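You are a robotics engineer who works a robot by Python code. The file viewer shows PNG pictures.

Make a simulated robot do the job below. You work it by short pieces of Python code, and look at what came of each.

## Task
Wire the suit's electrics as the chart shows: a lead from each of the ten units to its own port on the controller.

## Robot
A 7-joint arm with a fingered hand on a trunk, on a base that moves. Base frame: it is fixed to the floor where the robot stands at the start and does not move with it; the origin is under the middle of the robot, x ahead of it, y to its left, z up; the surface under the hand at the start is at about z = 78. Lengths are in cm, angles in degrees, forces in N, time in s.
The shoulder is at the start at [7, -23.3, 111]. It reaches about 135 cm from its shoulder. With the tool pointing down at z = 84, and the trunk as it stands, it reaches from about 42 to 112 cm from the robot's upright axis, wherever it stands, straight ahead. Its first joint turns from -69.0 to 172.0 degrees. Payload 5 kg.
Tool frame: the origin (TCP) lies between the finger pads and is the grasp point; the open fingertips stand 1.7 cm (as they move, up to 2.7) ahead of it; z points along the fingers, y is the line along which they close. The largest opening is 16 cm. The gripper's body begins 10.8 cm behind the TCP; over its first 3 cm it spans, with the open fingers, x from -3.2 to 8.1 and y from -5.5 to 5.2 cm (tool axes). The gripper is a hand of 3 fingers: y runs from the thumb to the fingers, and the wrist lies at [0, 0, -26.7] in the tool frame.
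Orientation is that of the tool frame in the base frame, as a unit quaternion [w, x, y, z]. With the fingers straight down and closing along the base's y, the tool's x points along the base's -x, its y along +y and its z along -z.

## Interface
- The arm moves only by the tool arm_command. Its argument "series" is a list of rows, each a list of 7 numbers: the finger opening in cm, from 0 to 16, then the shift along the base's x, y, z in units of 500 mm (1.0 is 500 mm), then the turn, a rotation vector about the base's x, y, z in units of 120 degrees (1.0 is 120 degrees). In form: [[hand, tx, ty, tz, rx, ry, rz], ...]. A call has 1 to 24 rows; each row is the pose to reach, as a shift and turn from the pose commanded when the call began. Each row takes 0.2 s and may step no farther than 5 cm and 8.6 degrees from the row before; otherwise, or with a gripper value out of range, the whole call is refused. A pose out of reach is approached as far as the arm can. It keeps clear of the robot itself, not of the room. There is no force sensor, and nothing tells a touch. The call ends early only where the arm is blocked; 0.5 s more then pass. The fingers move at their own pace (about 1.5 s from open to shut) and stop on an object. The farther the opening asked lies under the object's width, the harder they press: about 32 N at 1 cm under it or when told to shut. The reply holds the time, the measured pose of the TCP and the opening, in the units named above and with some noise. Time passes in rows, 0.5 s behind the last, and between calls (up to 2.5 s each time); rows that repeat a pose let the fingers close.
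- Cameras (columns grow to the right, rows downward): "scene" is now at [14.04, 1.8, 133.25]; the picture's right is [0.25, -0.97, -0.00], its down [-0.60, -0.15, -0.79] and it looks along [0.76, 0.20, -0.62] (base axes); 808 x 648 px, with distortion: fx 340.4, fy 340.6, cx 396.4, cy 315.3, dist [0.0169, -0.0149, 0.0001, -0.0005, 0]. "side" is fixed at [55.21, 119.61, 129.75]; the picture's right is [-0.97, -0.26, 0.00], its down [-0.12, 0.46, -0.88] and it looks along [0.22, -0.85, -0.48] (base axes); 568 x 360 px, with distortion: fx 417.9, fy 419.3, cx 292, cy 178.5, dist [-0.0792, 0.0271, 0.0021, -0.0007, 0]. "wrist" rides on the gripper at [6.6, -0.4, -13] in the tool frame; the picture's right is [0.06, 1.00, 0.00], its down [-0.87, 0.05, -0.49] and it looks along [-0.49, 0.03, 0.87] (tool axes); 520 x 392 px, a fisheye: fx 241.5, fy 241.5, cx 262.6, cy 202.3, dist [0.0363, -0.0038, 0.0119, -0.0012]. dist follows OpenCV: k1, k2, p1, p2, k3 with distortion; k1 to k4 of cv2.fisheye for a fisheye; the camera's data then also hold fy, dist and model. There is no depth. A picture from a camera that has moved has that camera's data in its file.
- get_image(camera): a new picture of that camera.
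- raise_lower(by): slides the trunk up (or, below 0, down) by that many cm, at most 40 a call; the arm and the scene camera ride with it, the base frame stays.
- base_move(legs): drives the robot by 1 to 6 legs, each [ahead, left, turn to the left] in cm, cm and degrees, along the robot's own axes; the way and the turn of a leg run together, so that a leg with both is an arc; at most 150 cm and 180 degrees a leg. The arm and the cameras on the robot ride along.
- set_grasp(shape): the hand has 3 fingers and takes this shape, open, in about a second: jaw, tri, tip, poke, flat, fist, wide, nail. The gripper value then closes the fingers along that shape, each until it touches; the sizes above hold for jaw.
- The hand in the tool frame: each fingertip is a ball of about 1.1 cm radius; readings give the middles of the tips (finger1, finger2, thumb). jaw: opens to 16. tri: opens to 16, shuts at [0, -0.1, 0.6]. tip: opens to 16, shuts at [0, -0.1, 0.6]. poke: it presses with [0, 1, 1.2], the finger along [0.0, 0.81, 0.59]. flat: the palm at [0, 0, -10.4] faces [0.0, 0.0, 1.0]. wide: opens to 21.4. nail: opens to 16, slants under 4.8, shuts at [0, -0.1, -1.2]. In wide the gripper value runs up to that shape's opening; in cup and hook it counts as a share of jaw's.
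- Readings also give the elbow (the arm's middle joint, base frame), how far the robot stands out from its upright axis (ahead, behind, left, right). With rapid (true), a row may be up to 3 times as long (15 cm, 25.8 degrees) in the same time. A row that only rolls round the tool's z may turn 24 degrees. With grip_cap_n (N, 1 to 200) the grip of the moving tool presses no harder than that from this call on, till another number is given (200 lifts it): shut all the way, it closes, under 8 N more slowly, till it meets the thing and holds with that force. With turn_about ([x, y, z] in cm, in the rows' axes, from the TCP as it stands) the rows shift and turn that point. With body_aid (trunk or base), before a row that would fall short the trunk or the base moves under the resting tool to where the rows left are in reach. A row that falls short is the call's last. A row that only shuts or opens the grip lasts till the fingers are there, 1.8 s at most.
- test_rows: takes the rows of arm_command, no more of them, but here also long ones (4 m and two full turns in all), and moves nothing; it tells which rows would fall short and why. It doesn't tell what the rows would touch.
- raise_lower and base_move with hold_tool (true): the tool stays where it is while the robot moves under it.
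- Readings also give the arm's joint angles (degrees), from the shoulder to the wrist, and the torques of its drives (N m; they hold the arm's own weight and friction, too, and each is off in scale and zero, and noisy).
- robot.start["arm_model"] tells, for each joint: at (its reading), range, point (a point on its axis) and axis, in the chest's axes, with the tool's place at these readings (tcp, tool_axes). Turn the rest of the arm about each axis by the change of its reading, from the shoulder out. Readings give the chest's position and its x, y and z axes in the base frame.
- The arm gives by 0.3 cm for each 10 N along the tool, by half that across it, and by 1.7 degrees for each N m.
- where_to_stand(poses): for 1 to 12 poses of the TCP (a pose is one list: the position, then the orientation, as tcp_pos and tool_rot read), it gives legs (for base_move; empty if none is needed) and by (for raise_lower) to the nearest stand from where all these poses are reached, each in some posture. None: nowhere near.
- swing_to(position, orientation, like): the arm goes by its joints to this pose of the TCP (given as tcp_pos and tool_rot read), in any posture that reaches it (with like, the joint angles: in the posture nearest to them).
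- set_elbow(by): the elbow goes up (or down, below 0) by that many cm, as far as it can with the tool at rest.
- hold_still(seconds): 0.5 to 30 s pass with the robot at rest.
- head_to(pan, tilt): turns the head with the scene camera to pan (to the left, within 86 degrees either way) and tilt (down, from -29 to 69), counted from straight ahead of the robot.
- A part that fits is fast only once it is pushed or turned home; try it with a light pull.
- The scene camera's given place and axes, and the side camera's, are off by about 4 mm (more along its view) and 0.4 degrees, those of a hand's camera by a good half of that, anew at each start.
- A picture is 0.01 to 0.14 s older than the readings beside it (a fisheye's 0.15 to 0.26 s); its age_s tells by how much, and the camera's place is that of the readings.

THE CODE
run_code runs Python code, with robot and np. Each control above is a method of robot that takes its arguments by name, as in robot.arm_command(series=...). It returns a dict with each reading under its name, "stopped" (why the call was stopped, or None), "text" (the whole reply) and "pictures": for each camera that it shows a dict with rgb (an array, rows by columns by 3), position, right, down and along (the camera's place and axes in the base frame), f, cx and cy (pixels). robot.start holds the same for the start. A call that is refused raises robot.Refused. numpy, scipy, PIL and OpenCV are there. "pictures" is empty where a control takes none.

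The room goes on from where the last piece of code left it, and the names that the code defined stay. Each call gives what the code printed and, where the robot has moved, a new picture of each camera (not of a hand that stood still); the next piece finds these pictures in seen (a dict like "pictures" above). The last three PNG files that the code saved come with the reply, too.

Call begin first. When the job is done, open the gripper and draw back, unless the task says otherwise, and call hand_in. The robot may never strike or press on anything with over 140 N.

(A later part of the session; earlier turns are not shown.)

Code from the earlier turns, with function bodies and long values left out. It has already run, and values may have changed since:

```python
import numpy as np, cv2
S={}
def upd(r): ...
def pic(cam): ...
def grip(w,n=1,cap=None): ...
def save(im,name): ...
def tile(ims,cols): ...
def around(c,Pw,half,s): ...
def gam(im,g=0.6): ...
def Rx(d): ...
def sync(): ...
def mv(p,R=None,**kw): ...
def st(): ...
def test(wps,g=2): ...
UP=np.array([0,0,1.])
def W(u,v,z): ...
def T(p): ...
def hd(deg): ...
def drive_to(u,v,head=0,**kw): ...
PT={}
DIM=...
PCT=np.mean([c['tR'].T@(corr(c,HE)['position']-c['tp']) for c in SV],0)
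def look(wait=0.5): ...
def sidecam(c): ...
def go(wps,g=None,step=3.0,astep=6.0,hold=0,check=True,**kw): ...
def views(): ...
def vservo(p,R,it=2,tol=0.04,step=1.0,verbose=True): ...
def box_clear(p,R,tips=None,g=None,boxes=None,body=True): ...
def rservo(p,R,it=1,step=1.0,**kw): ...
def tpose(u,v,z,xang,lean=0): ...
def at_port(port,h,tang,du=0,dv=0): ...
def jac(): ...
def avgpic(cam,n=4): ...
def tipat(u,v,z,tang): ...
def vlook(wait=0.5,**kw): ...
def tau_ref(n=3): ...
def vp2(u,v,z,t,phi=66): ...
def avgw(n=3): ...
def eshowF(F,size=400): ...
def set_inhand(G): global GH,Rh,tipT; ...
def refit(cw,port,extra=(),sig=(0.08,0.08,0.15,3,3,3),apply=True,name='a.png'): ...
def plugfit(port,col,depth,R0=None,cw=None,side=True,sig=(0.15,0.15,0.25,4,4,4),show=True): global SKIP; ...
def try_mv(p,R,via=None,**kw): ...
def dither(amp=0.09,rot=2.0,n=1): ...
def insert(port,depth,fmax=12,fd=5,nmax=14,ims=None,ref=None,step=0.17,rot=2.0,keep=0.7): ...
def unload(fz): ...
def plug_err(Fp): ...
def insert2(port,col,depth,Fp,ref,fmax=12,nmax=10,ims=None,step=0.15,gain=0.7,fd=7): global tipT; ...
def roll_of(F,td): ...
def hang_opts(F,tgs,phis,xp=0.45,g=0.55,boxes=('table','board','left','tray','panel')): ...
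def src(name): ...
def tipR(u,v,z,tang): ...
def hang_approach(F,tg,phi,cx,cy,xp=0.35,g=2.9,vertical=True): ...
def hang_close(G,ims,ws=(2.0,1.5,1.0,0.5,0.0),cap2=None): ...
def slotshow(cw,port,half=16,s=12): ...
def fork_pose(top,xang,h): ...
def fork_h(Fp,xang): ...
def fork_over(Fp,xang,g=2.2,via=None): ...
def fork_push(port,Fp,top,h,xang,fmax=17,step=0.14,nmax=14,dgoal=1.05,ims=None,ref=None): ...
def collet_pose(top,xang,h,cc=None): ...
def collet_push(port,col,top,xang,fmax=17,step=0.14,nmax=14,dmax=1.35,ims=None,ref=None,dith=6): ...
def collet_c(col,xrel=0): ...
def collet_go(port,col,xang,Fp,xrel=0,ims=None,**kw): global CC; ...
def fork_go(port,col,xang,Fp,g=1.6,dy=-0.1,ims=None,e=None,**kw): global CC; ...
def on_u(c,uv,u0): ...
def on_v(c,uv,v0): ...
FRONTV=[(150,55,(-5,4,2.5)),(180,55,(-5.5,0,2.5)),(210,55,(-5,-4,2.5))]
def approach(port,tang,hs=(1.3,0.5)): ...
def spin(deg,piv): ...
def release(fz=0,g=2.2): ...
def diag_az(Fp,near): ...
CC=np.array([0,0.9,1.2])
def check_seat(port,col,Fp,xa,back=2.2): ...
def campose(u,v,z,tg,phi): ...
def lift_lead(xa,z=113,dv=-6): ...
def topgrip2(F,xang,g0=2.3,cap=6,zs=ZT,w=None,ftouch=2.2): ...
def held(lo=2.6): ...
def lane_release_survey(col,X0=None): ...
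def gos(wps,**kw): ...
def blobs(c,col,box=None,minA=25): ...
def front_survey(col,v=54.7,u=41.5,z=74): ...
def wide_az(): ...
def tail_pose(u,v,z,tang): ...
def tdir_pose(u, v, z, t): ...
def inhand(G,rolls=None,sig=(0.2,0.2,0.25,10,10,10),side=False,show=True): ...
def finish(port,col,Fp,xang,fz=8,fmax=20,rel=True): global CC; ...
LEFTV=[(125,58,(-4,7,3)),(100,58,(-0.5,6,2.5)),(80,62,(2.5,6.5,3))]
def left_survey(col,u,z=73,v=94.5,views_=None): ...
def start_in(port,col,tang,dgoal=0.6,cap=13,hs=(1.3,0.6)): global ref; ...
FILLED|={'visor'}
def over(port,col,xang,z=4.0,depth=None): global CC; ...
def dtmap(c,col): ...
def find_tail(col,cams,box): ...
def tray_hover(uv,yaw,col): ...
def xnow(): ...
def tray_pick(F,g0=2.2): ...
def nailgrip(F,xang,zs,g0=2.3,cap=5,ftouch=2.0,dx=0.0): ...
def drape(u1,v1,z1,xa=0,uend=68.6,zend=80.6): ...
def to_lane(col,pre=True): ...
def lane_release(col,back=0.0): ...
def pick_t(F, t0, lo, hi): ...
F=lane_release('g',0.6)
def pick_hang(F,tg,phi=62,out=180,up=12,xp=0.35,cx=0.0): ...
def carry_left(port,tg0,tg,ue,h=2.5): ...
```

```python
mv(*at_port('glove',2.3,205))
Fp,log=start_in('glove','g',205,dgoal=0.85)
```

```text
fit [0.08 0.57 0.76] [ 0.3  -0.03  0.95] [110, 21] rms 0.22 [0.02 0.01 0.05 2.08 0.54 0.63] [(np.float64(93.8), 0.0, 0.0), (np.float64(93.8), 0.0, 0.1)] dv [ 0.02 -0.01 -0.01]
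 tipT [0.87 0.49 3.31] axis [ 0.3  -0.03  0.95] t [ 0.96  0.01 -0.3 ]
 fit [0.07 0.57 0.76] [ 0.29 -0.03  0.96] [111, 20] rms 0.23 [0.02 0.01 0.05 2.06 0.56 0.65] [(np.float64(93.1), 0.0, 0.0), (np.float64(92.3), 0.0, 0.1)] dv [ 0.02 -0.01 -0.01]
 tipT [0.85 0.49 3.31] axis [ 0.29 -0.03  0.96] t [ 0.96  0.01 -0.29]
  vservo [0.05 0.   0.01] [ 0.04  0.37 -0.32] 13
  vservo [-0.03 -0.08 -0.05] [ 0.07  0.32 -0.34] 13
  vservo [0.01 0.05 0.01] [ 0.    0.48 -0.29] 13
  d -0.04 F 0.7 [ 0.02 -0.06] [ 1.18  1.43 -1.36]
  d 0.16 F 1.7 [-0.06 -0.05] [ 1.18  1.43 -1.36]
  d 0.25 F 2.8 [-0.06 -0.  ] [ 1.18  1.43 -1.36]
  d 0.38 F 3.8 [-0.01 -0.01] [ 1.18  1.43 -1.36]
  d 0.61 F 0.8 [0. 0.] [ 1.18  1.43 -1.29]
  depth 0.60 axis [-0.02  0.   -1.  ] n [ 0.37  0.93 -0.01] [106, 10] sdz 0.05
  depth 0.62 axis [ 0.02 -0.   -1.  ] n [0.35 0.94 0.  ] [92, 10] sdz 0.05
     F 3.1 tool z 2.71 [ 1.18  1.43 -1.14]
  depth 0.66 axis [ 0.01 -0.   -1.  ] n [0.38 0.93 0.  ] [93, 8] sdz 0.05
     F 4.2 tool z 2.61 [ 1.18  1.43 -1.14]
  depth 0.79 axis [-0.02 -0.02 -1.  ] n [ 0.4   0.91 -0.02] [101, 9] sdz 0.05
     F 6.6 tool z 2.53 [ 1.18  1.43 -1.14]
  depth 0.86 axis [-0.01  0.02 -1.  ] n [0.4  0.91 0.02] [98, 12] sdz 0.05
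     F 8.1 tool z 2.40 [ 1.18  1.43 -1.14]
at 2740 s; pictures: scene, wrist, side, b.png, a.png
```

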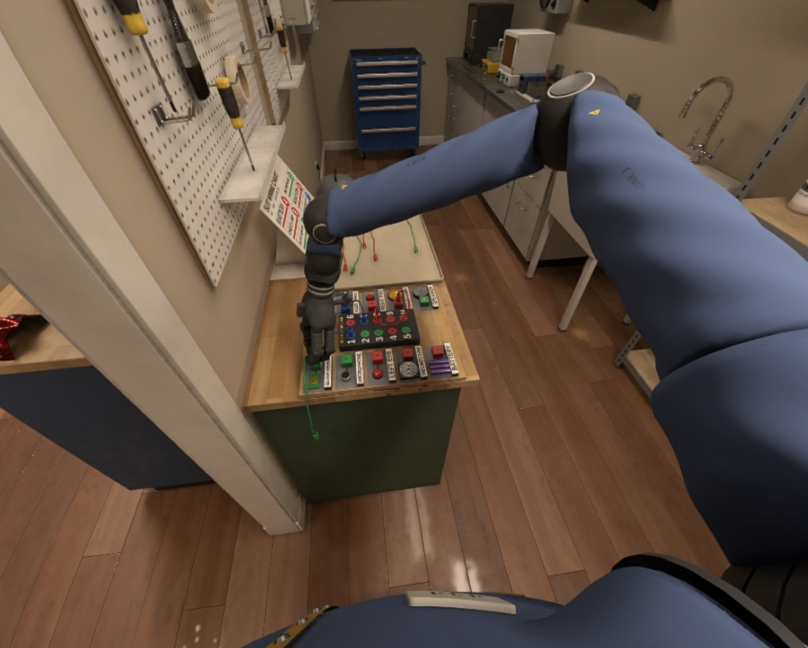

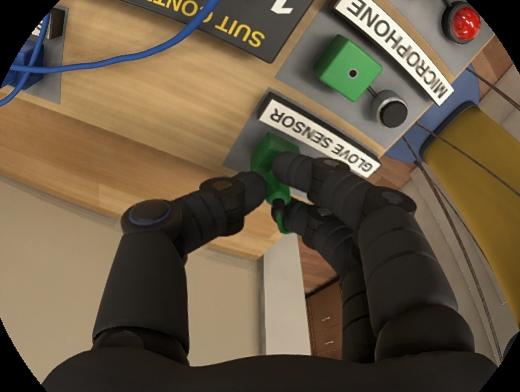

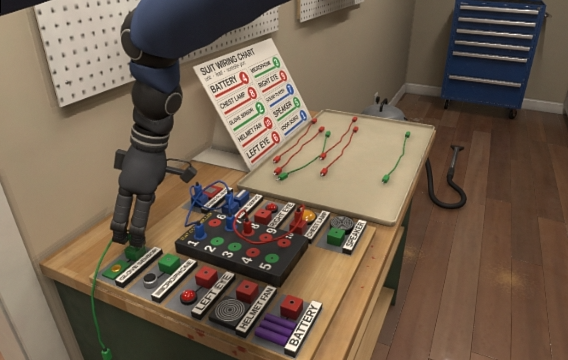

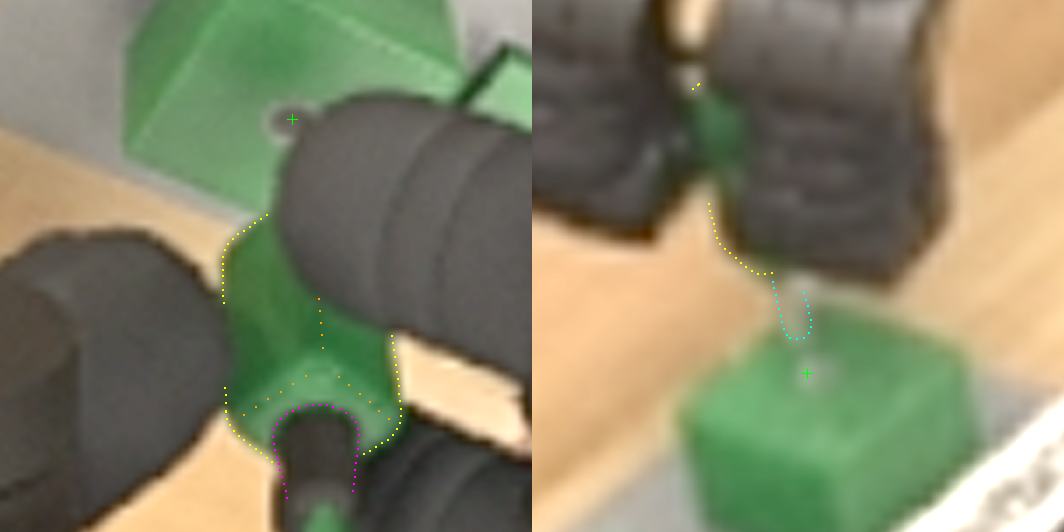

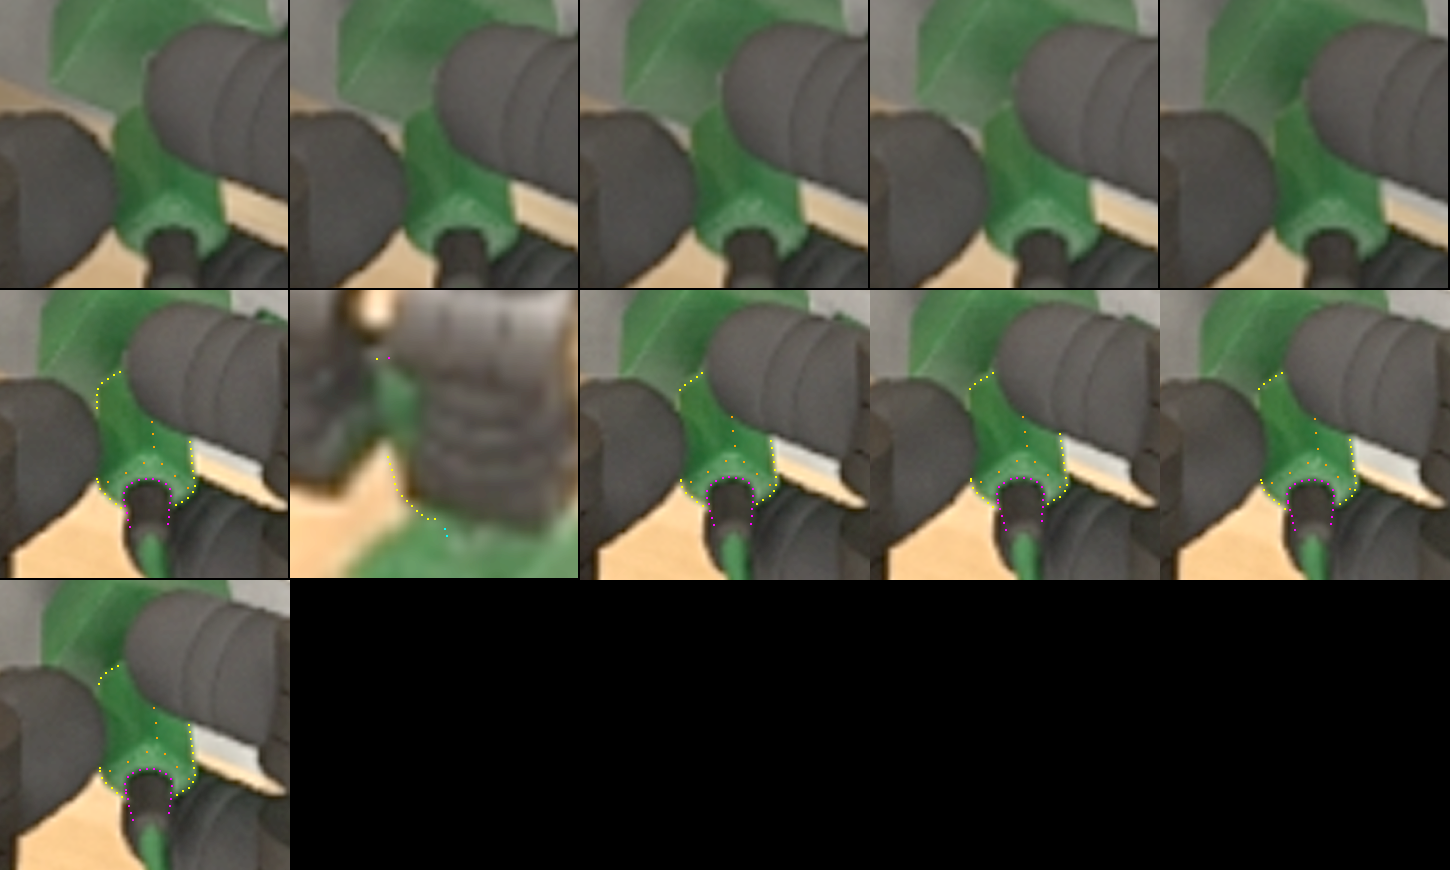

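```python
code='''
def finish(port,col,Fp,xang,fz=8,fmax=20,rel=True):
    global CC
    D=DIM[col]
    if rel: release(fz,g=2.2); mv(S['cp']+UP*1.2,step=0.5)
    top=Fp['p']-Fp['R'][:,0]*D['L']/2; CC=np.array([0,0.2,1.2])
    p,R=collet_pose(top,xang,0.9); mv(p+S['off'],R,step=0.8,astep=4,g=2.8); cw=vlook(); S['off']=S['cp']-S['vp']
    out=[plugfit(port,col,Fp['depth'],R0=Fp['R']@Rx(ro),cw=cw,sig=(0.15,0.15,0.2,7,6,6)) for ro in ((0,) if col=='b' else (0,30,-30))]; Fp=max(out,key=lambda F:F['score'])
    ims=eshowF(Fp,216)
    if col!='b':
        xa=diag_az(Fp,xang); print(' diag',xa); p,R=collet_pose(top,xa,0.9); mv(p+S['off'],R,astep=4); xang=xa
    log=fork_go(port,col,xang,Fp,g=1.6,dy=-0.05,e=None if col=='b' else 0.86,ims=ims,fmax=fmax,nmax=18,dmax=D['tip']+0.4)
    save(tile(ims,6),'a.png'); F_=check_seat(port,col,Fp,xang); return F_,log
'''
open('lib20.py','w').write(code); exec(code)
Fp,log=finish('glove','g',Fp,205,fz=8)
```

```text
depth 0.93 axis [-0.02 -0.02 -1.  ] n [ 0.33  0.94 -0.03] [112, 13] sdz 0.09
  depth 0.69 axis [-0.  0. -1.] n [ 0.69  0.72 -0.  ] [82, 14] sdz 0.12
  depth 0.91 axis [-0.03 -0.   -1.  ] n [ 0.11  0.99 -0.01] [107, 7] sdz 0.09
 diag 205.45129685370105
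 CC [0.02 1.78 1.25]
  d 0.75 F -0.0 [0.01 0.08] [ 1.98  1.83 -1.93] [0.72 0.59 0.46]
  d 0.79 F -1.2 [0.01 0.1 ] [ 1.95  1.83 -1.93] [0.7  0.59 0.46]
  d 0.88 F 0.1 [0.01 0.07] [ 1.82  1.85 -1.93] [0.58 0.54 0.46]
  d 1.04 F 1.0 [0.04 0.08] [ 1.82  1.81 -1.93] [0.58 0.57 0.46]
  d 1.17 F 0.8 [ 0.06 -0.01] [ 1.92  1.81 -1.93] [0.63 0.57 0.46]
  d 1.27 F 2.2 [0.07 0.04] [ 1.91  1.81 -1.93] [0.68 0.57 0.46]
  d 1.57 F -3.6 [0.11 0.01] [ 1.92  1.9  -1.93] [0.61 0.57 0.46]
  d 1.65 F -3.5 [-0.01  0.04] [ 1.78  1.89 -1.93] [0.63 0.66 0.46]
  d 1.77 F -1.8 [-0.01  0.02] [ 1.78  1.91 -1.93] [0.63 0.63 0.46]
  d 1.95 F -3.0 [0.03 0.01] [ 1.78  1.92 -1.93] [0.63 0.65 0.46]
  depth 1.35 axis [-0.07 -0.07 -1.  ] n [ 0.26  0.96 -0.08] [67, 1] sdz 0.11
at 2771 s; pictures: scene, wrist, side, a.png, b.png
```

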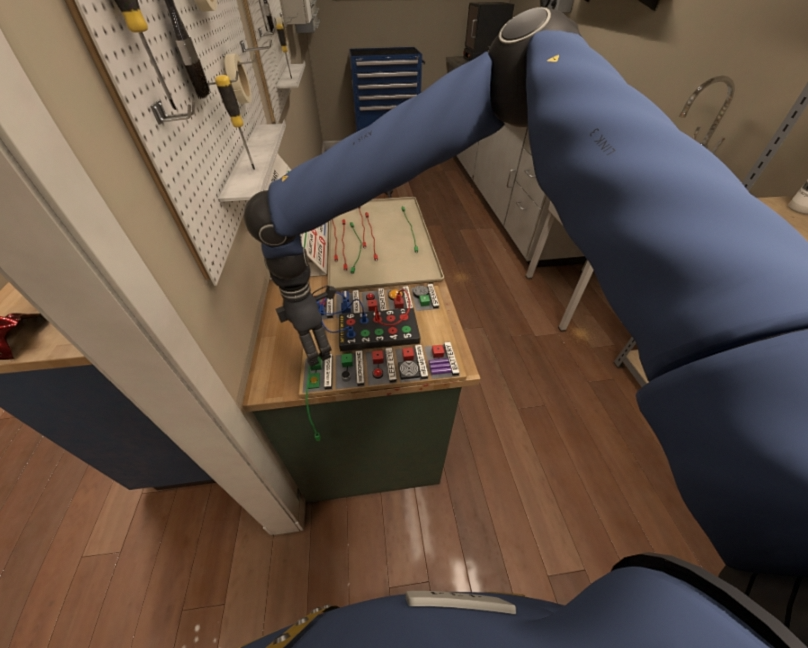

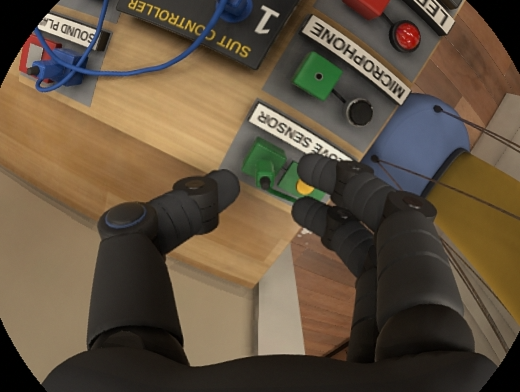

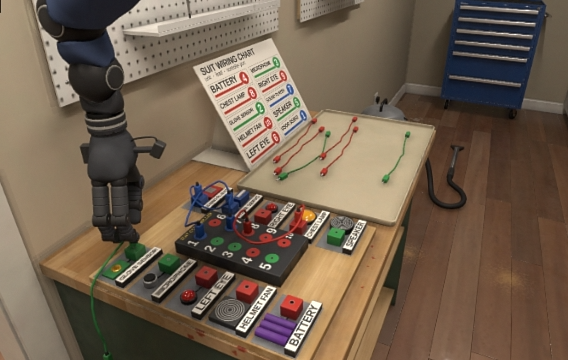

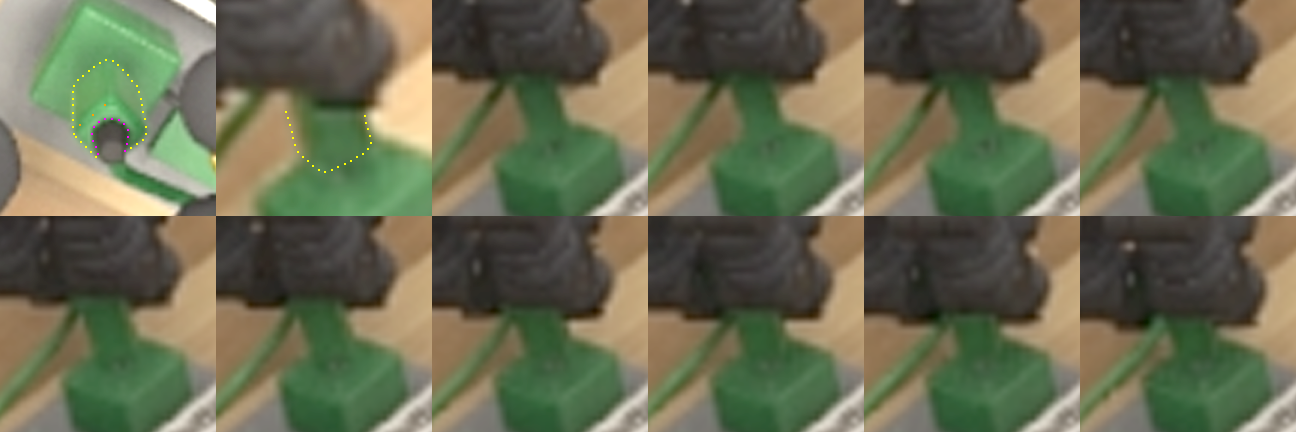

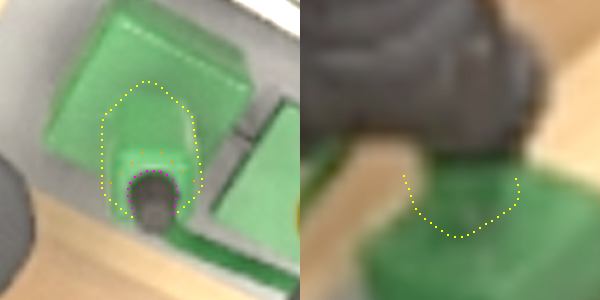

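```python
mv(S['cp']+UP*1.0+S['cR'][:,1]*1.0,g=5.0,step=0.8)
cw=vlook()
out=[plugfit('glove','g',dd,R0=Fp['R']@Rx(ro),cw=cw,sig=(0.1,0.1,0.3,10,4,4)) for ro in (0,45) for dd in (0.9,1.3)]
print([round(float(F['score']),1) for F in out]); Fp=max(out,key=lambda F:F['score'])
cd=sidecam(avgpic('side',3)[0])
save(tile(eshowF(Fp,400)+[gam(around(cd,W(*PT['glove'])+UP*1.5,20,10),0.7)],3),'a.png')
```

```text
depth 0.74 axis [ 0.02 -0.01 -1.  ] n [-0.26  0.97 -0.02] [95, 24] sdz 0.08
  depth 1.14 axis [-0.03 -0.06 -1.  ] n [ 0.2   0.98 -0.06] [68, 15] sdz 0.11
  depth 0.75 axis [ 0.01 -0.01 -1.  ] n [0.94 0.34 0.01] [97, 25] sdz 0.08
  depth 0.77 axis [ 0.01 -0.01 -1.  ] n [0.93 0.37 0.  ] [99, 24] sdz 0.08
[64.4, 59.4, 74.3, 72.1]
at 2773 s; pictures: scene, wrist, side, a.png
```

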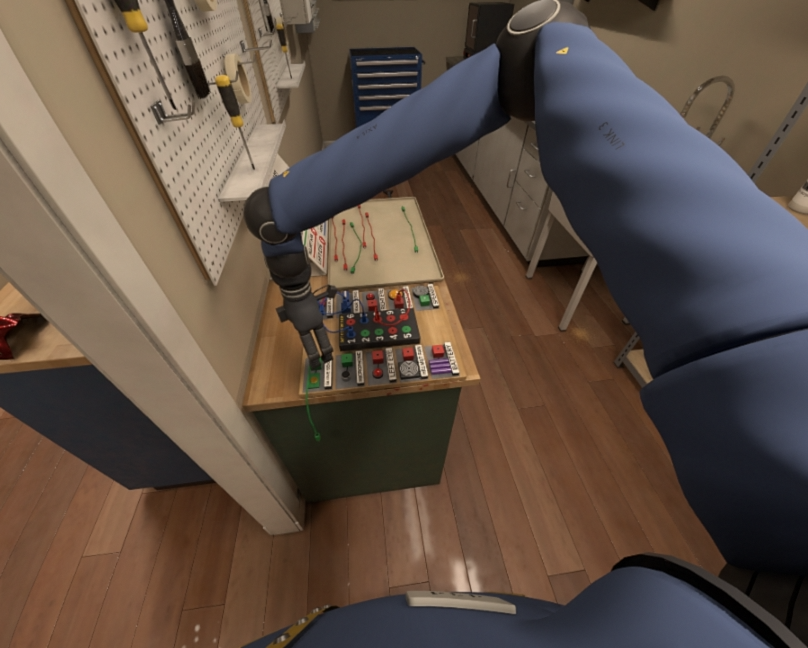

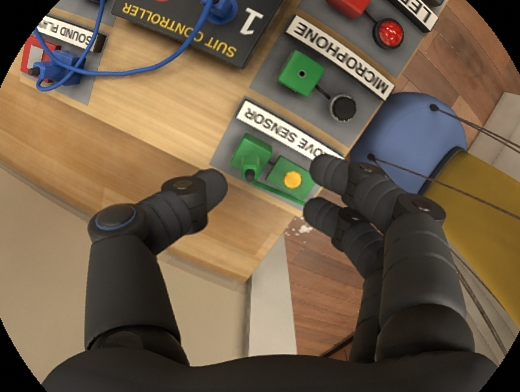

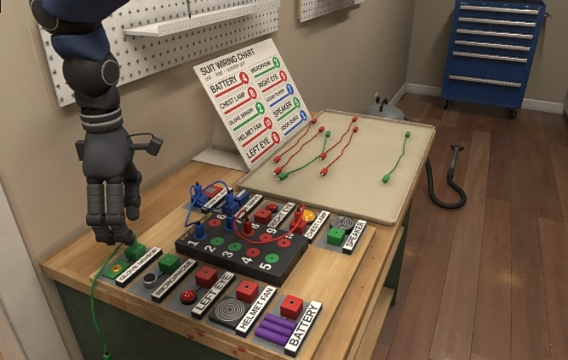

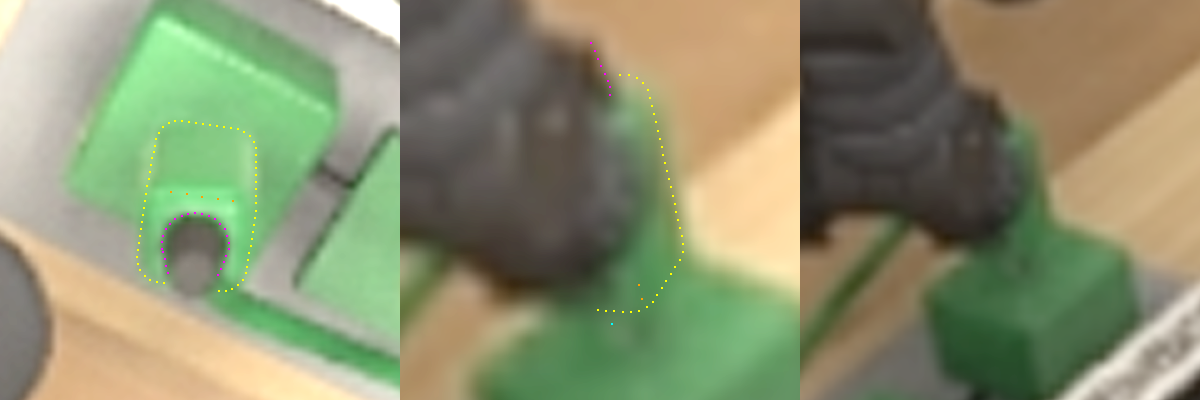

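```python
code='''
def thumb_push(port,col,Fp,xang,g=3.2,fmax=16,step=0.13,nmax=16,r=1.0,h0=0.45,ims=None,k_=2,dmax=None):
    D=DIM[col]; hole=W(*PT[port]); top=Fp['p']-Fp['R'][:,0]*(D['L']/2+D['bl']); Ltot=D['L']+D['bl']+D['tip']; dmax=D['tip']+0.45 if dmax is None else dmax
    z=top[2]+r+1.2-(S['cp']+S['cR']@S['tips'][k_])[2]
    if z>0: mv(S['cp']+UP*z,step=0.8)
    grip(g,2,cap=40); cw=vlook(); S['off']=S['cp']-S['vp']; R=tpose(0,0,0,xang)[1]; cc=S['tips'][k_]+[0,0,r]
    mv(top+UP*1.1-R@cc+S['off'],R,step=0.8,astep=4); vservo(top+UP*h0-R@cc,R,it=2,verbose=False)
    ref=tau_ref(2); S['ref']=ref; tgt=top.copy(); fz=0; log=[]
    for k in range(nmax):
        tc=S['vp']+S['vR']@(S['tips'][k_]+[0,0,r])
        if fz>1.5: tgt=tgt+np.clip(hole-tgt,-0.08,0.08)
        lat=0.7*(tgt-tc)*[1,1,0]; J=jac()
        mv(S['cp']-UP*step+lat); taus=[S['r']['joint torques']]; cw=vlook(); taus.append(S['r']['joint torques']); fz=float(-(J[2]@(np.mean(taus,0)-ref))/(J[2]@J[2]))
        tc=S['vp']+S['vR']@(S['tips'][k_]+[0,0,r]); d=Ltot-(tc[2]-hole[2]); log.append((d,fz)); S['cw']=cw
        print('  d %.2f F %.1f'%(d,fz),T(tc-hole)[:2],S['tips'][k_])
        if ims is not None: ims.append(gam(around(sidecam(pic('side')),hole+UP*2,20,5.4),0.7))
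        if fz>fmax or d>dmax: break
    return log
'''
open('lib20.py','a').write(code); exec(code)
ims=[]; log=thumb_push('glove','g',Fp,205,ims=ims,fmax=14,nmax=12)
ims.append(gam(around(S['cw'],W(*PT['glove'])+UP*2,36,3),0.7))
save(tile(ims,6),'a.png')
```

```text
d 0.52 F 0.1 [-0.01  0.08] [-0.03 -2.71  0.55]
  d 0.64 F -0.2 [-0.08  0.08] [-0.03 -2.71  0.55]
  d 0.75 F -0.3 [-0.16  0.07] [-0.03 -2.71  0.55]
  d 0.81 F 0.6 [-0.05  0.04] [-0.03 -2.71  0.55]
  d 0.85 F 1.8 [-0.09  0.02] [-0.03 -2.71  0.55]
  d 0.85 F 6.1 [-0.02  0.07] [-0.03 -2.71  0.55]
  d 0.87 F 8.1 [0.01 0.05] [-0.03 -2.68  0.55]
  d 0.84 F 9.8 [ 0.03 -0.15] [ 0.02 -2.8   0.44]
  d 1.07 F 8.5 [ 0.02 -0.01] [-0.03 -2.74  0.51]
  d 1.14 F 7.6 [0.03 0.06] [-0.03 -2.69  0.39]
  d 1.25 F 9.6 [-0.   -0.12] [ 0.02 -2.76  0.51]
  d 1.29 F 12.5 [ 0.01 -0.15] [ 0.03 -2.8   0.47]
at 2792 s; pictures: scene, wrist, side, a.png
```

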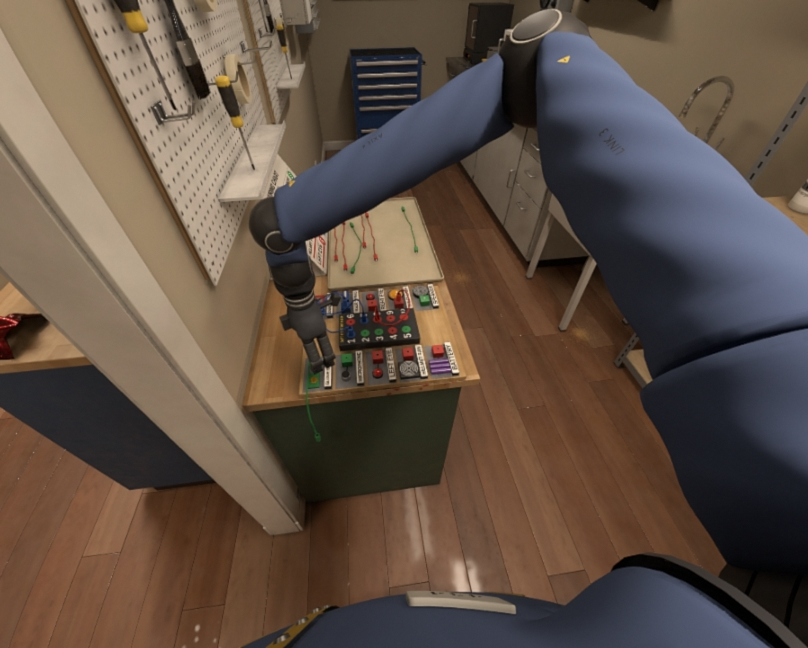

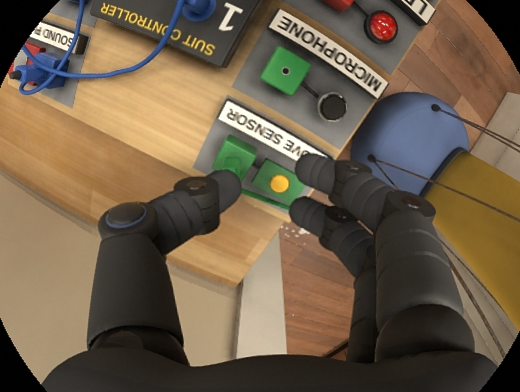

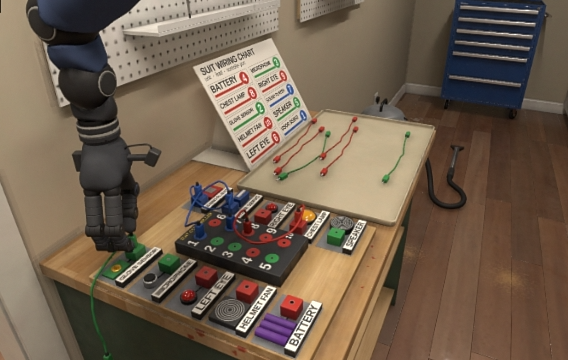

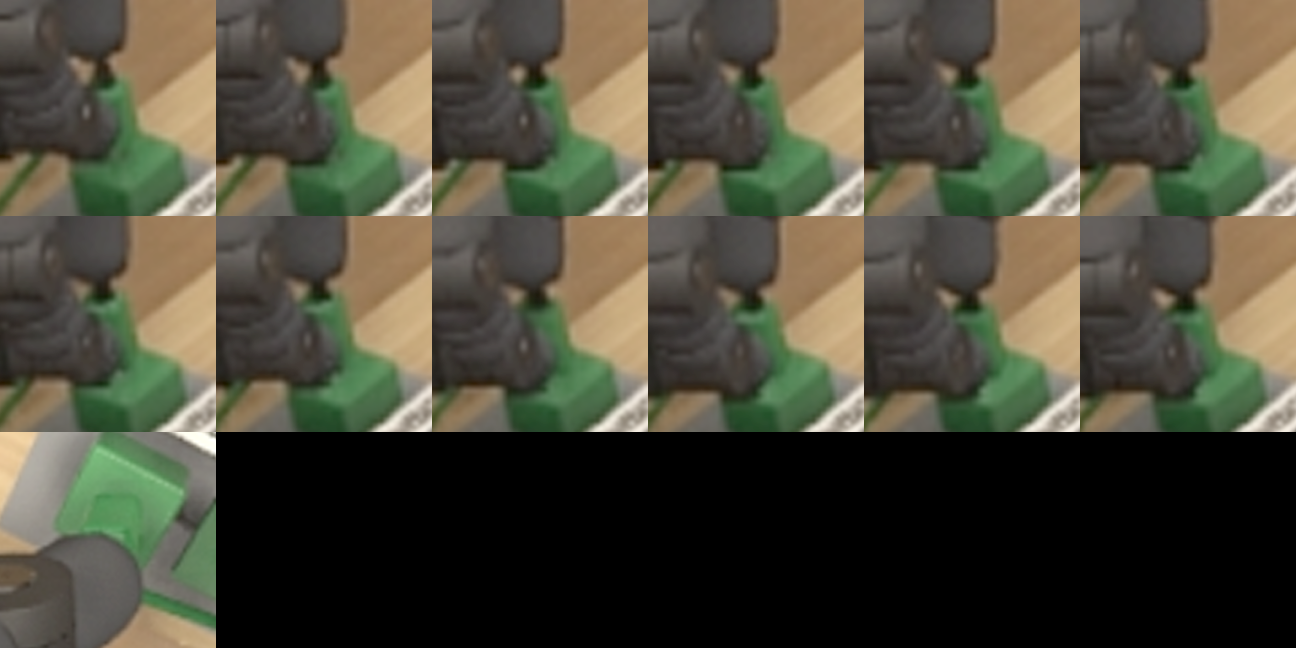

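```python
code='''
def thumb_more(port,col,fmax=17,step=0.12,nmax=6,r=1.0,k_=2,ims=None,dmax=None):
    D=DIM[col]; hole=W(*PT[port]); Ltot=D['L']+D['bl']+D['tip']; ref=S['ref']; log=[]; dmax=D['tip']+0.5 if dmax is None else dmax
    for k in range(nmax):
        tc=S['vp']+S['vR']@(S['tips'][k_]+[0,0,r]); lat=0.4*(hole-tc)*[1,1,0]; J=jac()
        mv(S['cp']-UP*step+lat); taus=[S['r']['joint torques']]; cw=vlook(); taus.append(S['r']['joint torques']); fz=float(-(J[2]@(np.mean(taus,0)-ref))/(J[2]@J[2]))
        tc=S['vp']+S['vR']@(S['tips'][k_]+[0,0,r]); d=Ltot-(tc[2]-hole[2]); log.append((d,fz)); S['cw']=cw
        print('  d %.2f F %.1f'%(d,fz),T(tc-hole)[:2],S['tips'][k_])
        if ims is not None: ims.append(gam(around(sidecam(pic('side')),hole+UP*2,20,5.4),0.7))
        if fz>fmax or d>dmax: break
    return log
def check_seat2(port,col,Fp,dy=-1.2):
    mv(S['cp']+UP*1.8,step=0.6); mv(S['cp']+S['cR'][:,1]*dy,g=5,step=0.8)
    cw=vlook(); out=[plugfit(port,col,DIM[col]['tip']-0.1,R0=Fp['R']@Rx(ro),cw=cw,sig=(0.1,0.1,0.2,10,4,4)) for ro in ((0,) if col=='b' else (0,30,60))]; F_=max(out,key=lambda F:F['score']); print([round(float(F['score'])) for F in out])
    save(tile(eshowF(F_,300)+[gam(around(sidecam(avgpic('side',2)[0]),W(*PT[port])+UP*1.5,20,7.5),0.7)],3),'b.png'); return F_
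'''
open('lib20.py','a').write(code); exec(code)
ims=[]; log=thumb_more('glove','g',ims=ims); save(tile(ims,6),'a.png')
Fp=check_seat2('glove','g',Fp)
```

```text
d 1.27 F 15.5 [-0.02 -0.09] [ 0.03 -2.8   0.47]
  d 1.28 F 19.8 [-0.01 -0.13] [ 0.03 -2.8   0.47]
  depth 1.30 axis [-0.02 -0.   -1.  ] n [ 0.92  0.4  -0.02] [116, 34] sdz 0.07
  depth 1.34 axis [-0.02 -0.01 -1.  ] n [ 0.95  0.32 -0.02] [115, 34] sdz 0.07
  depth 1.32 axis [-0.02 -0.   -1.  ] n [ 0.45 -0.89 -0.01] [112, 34] sdz 0.07
[82, 75, 78]
at 2796 s; pictures: scene, wrist, side, a.png, b.png
```

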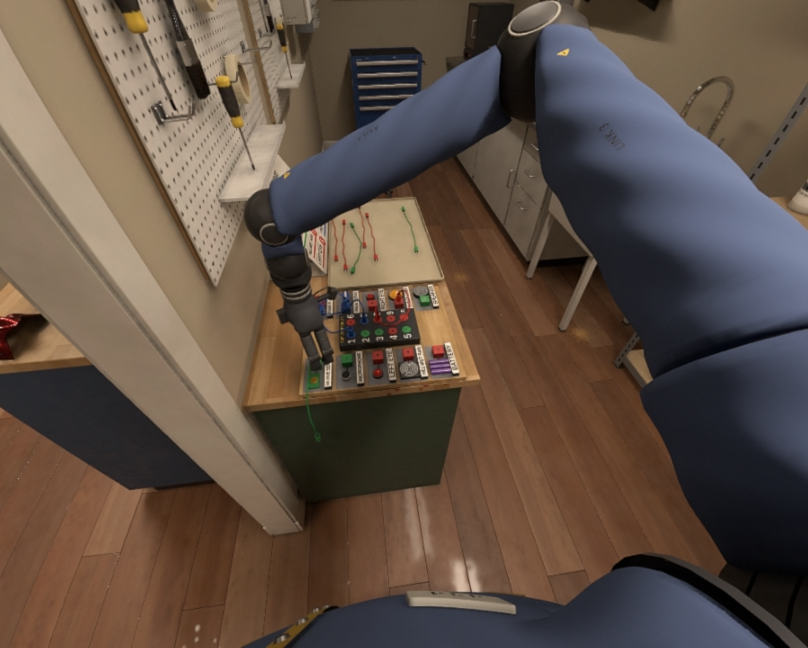

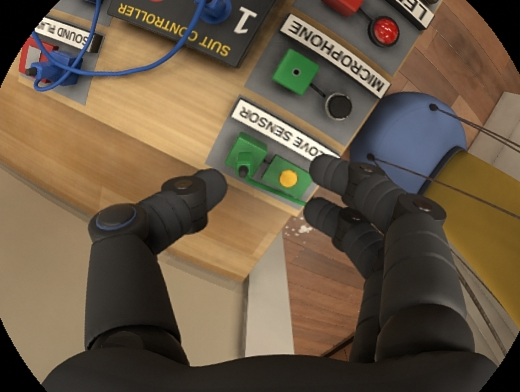

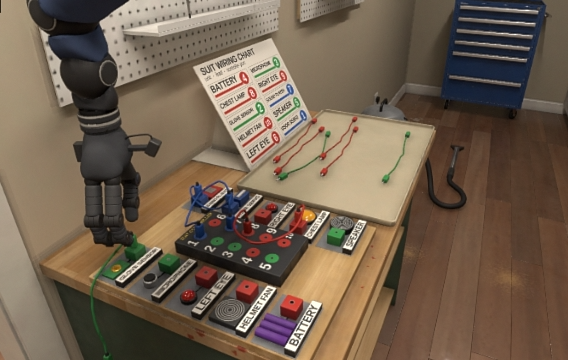

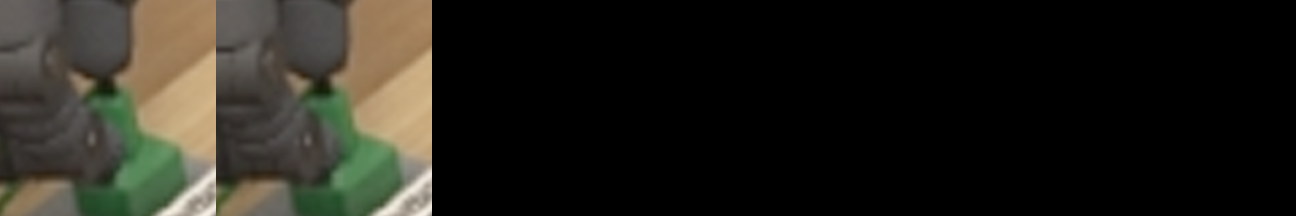

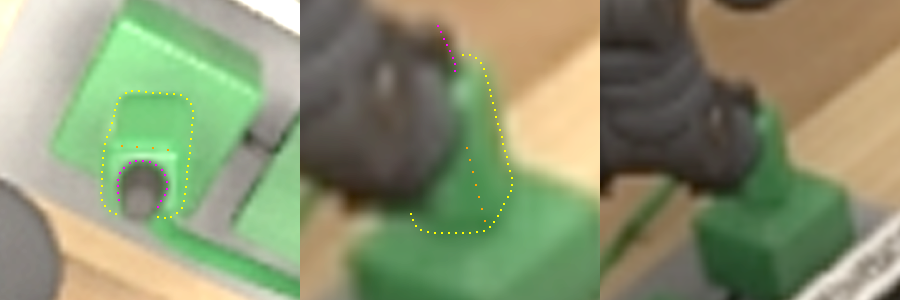

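```python
FILLED.add('glove')
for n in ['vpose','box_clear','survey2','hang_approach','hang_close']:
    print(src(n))
print(PCT,LEFTV,FRONTV)
```

```text
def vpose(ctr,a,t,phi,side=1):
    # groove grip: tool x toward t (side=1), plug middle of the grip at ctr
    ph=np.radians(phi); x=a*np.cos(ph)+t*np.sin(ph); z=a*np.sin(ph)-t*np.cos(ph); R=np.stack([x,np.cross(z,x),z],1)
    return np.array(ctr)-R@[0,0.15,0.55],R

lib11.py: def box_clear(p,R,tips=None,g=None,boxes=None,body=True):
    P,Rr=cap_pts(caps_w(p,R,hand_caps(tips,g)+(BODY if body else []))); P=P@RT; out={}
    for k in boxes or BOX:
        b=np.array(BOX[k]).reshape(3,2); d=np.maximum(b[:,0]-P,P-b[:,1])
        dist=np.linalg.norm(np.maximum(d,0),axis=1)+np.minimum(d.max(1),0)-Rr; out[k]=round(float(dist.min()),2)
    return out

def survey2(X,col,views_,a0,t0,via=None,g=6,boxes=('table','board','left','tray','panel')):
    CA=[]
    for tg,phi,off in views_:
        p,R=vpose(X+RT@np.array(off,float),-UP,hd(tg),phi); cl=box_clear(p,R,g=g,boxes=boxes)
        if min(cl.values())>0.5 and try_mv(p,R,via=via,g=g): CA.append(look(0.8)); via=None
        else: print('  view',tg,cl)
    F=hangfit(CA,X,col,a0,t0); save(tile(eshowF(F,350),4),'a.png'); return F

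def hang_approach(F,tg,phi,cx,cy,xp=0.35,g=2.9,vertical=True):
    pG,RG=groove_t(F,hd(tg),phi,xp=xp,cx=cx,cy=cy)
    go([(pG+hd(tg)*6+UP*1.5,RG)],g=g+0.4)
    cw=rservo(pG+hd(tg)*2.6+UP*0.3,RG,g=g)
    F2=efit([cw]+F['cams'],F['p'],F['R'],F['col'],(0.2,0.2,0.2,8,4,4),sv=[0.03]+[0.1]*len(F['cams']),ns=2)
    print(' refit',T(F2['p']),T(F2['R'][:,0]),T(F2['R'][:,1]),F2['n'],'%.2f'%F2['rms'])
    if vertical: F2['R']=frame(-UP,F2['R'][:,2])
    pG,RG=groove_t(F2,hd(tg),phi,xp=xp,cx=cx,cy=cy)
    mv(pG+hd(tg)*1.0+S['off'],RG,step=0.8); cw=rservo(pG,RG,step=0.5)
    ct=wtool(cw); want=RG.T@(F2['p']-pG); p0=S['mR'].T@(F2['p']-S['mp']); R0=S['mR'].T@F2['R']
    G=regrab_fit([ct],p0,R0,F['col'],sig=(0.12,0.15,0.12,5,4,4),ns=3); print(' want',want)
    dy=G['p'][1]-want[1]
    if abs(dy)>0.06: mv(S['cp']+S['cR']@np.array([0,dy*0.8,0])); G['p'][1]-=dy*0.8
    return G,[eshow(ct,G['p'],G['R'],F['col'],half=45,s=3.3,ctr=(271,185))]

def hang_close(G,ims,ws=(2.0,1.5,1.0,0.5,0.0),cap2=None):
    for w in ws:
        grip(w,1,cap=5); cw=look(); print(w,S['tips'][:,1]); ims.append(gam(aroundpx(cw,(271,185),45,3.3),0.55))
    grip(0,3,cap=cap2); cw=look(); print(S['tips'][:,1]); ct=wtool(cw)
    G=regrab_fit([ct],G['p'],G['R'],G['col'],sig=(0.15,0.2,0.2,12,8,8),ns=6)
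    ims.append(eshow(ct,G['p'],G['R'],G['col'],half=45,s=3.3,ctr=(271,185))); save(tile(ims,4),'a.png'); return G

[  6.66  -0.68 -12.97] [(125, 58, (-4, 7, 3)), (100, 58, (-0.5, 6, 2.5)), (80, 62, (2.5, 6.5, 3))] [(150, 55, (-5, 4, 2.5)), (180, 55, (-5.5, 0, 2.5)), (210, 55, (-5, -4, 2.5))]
at 2796 s; pictures: none, as the robot has not moved
```

```python
p,R=campose(83,95.5,83.2,105,0); print(box_clear(p,R,g=5,boxes=('table','board','left','panel','jamb')))
path=[(S['cp']+UP*7,S['cR']),tpose(78,94,98,150),vp2(80,90,98,105,50),campose(83,96,90,105,5)]
for w in path: print(box_clear(*w,g=5,boxes=('table','board','left','panel','jamb')))
gos(path,g=5,step=2.5); 
if try_mv(p,R,g=5):
    cw=avgw(3); 
    save(gam(around(cw,W(*PT['glove'])+UP*1.0,50,9),0.7),'a.png')
```

```text
{'table': 4.42, 'board': 3.53, 'left': 3.28, 'panel': 7.77, 'jamb': 10.04}
{'table': 15.37, 'board': 13.82, 'left': 12.07, 'panel': 17.42, 'jamb': 13.56}
{'table': 18.35, 'board': 16.8, 'left': 15.05, 'panel': 20.39, 'jamb': 19.31}
{'table': 18.0, 'board': 16.45, 'left': 14.73, 'panel': 20.14, 'jamb': 16.52}
{'table': 10.9, 'board': 9.61, 'left': 8.43, 'panel': 13.83, 'jamb': 9.86}
Traceback (most recent call last):
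  File "code285", line 4, in <module>
    gos(path,g=5,step=2.5);
    ~~~^^^^^^^^^^^^^^^^^^^
  File "code237", line 2, in gos
    for wp in wps: go([wp],**kw)
                   ~~^^^^^^^^^^^
RuntimeError: unreachable: would fall short: row 1 (row 1: joint 2, 5 at its end (1 is at the shoulder); short by 4.3 cm and 19.0 degrees; another posture of the arm reaches the last pose; with body_aid the robot looks for a place from which the rows are in reach)
fingertips at the last pose, as now bent (base frame): [[103.2, 67.4, 93.9], [103.3, 67.2, 9
at 2802 s; pictures: scene, wrist, side
```

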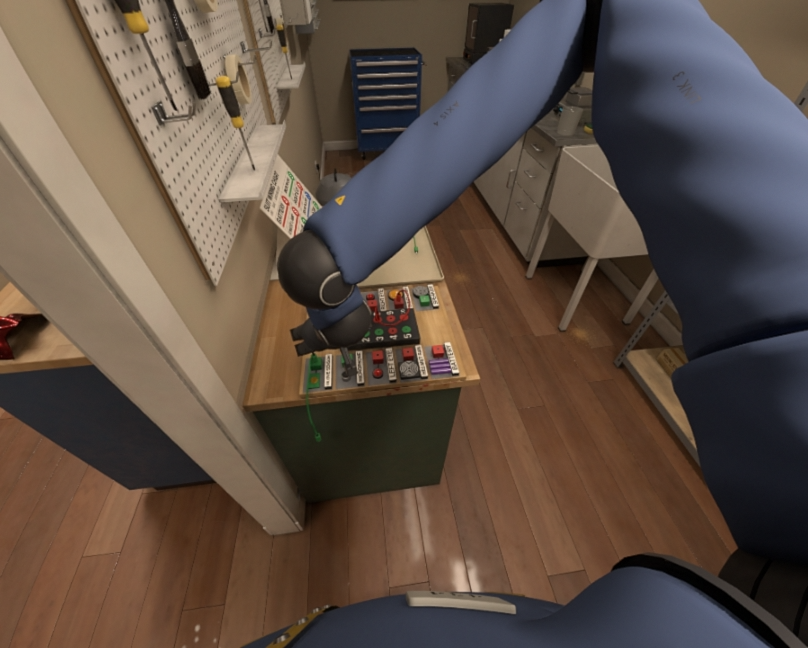

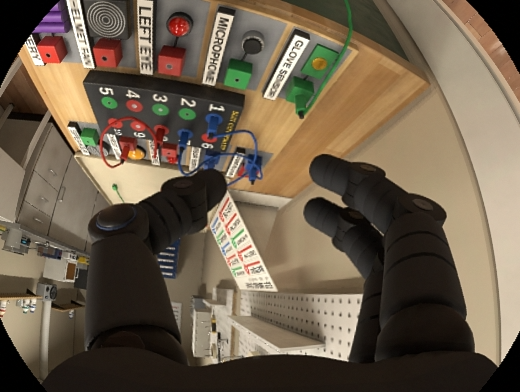

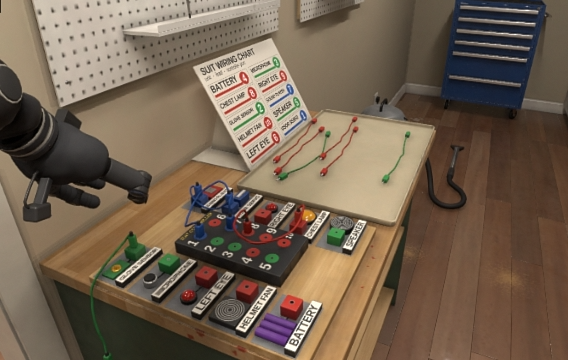

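```python
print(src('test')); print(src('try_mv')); st(); print(S['r'].keys())
for t in (100,120,140):
    for phi in (0,10,20):
        c=PT['glove'][:2]+13*np.array([np.cos(np.radians(t)),np.sin(np.radians(t))]); 
        if t==140: c=PT['glove'][:2]+16*np.array([np.cos(np.radians(t)),np.sin(np.radians(t))])
        p,R=campose(c[0],c[1],83.5+phi*0.08,t,phi)
        print(t,phi,c.round(1),min(box_clear(p,R,g=5,boxes=('table','board','left','panel','jamb')).values()),str(test([(p,R)]))[:110])
```

```text
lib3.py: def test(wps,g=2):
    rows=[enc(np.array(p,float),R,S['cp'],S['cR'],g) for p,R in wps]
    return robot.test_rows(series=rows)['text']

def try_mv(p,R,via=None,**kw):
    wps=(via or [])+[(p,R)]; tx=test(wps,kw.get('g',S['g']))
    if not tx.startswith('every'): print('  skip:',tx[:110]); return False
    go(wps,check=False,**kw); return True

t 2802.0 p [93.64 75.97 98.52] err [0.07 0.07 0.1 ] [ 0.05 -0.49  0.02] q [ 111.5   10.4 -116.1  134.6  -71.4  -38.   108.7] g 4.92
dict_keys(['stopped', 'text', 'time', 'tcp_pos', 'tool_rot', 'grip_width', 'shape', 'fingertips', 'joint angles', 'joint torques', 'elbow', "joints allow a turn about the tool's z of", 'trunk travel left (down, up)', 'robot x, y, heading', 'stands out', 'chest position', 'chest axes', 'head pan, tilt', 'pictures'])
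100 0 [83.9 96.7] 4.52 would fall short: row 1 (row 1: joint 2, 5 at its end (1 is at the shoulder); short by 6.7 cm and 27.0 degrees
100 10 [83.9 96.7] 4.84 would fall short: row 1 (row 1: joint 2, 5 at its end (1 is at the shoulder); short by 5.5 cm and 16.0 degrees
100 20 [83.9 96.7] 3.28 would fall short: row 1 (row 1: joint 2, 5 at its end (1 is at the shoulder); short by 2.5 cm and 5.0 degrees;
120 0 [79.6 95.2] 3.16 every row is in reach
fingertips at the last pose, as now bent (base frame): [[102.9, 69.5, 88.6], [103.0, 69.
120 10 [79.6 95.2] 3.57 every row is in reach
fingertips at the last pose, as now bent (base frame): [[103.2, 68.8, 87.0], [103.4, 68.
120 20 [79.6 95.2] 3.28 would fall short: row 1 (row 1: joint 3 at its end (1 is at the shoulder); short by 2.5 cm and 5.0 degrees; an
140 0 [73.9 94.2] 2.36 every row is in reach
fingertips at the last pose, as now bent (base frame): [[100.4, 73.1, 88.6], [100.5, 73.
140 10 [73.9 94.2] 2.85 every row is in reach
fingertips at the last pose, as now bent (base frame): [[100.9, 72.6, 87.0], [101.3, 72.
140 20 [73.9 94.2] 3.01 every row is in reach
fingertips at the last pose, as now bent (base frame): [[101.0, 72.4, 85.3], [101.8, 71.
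at 2802 s; pictures: scene, wrist, side
```

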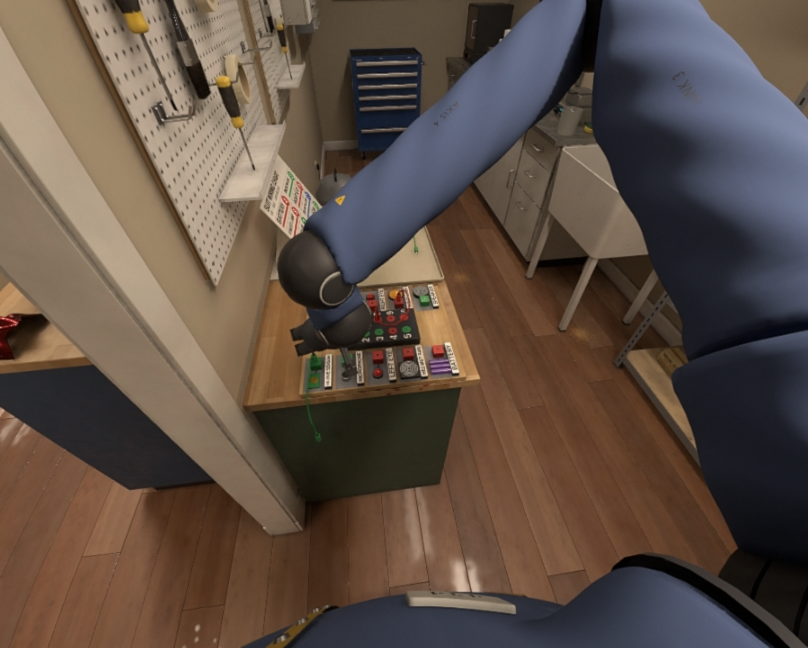

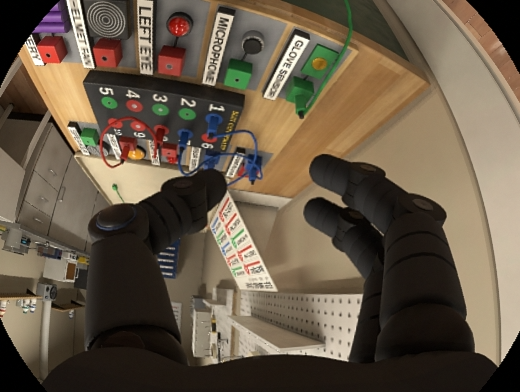

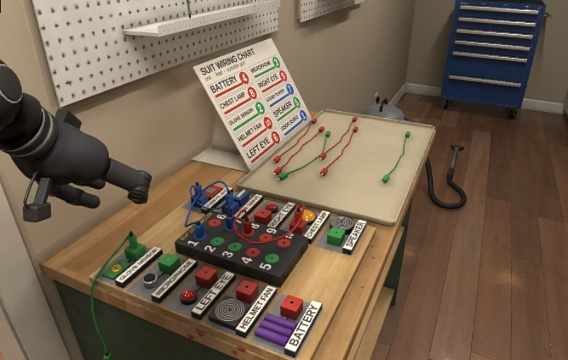

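```python
q0=S['r']['joint angles']; pb,Rb=S['cp'].copy(),S['cR'].copy()
ok=try_mv(*campose(79.0,95,82.9,124,4),via=[vp2(80,90,98,125,45),campose(79,95,90,124,8)],g=5,step=2.0,astep=4); st()
if ok:
    cw=avgw(3); cw=cw[0] if isinstance(cw,tuple) else cw
    save(gam(around(cw,W(*PT['glove'])+UP*1.0,50,9),0.7),'a.png')
```

```text
t 2806.4 p [99.79 68.81 88.58] err [ 0.02  0.07 -0.06] [ 0.11 -0.02 -0.13] q [  59.    27.5 -117.9  117.7   66.4  -38.6  -56.1] g 4.97
at 2808 s; pictures: scene, wrist, side, a.png
```

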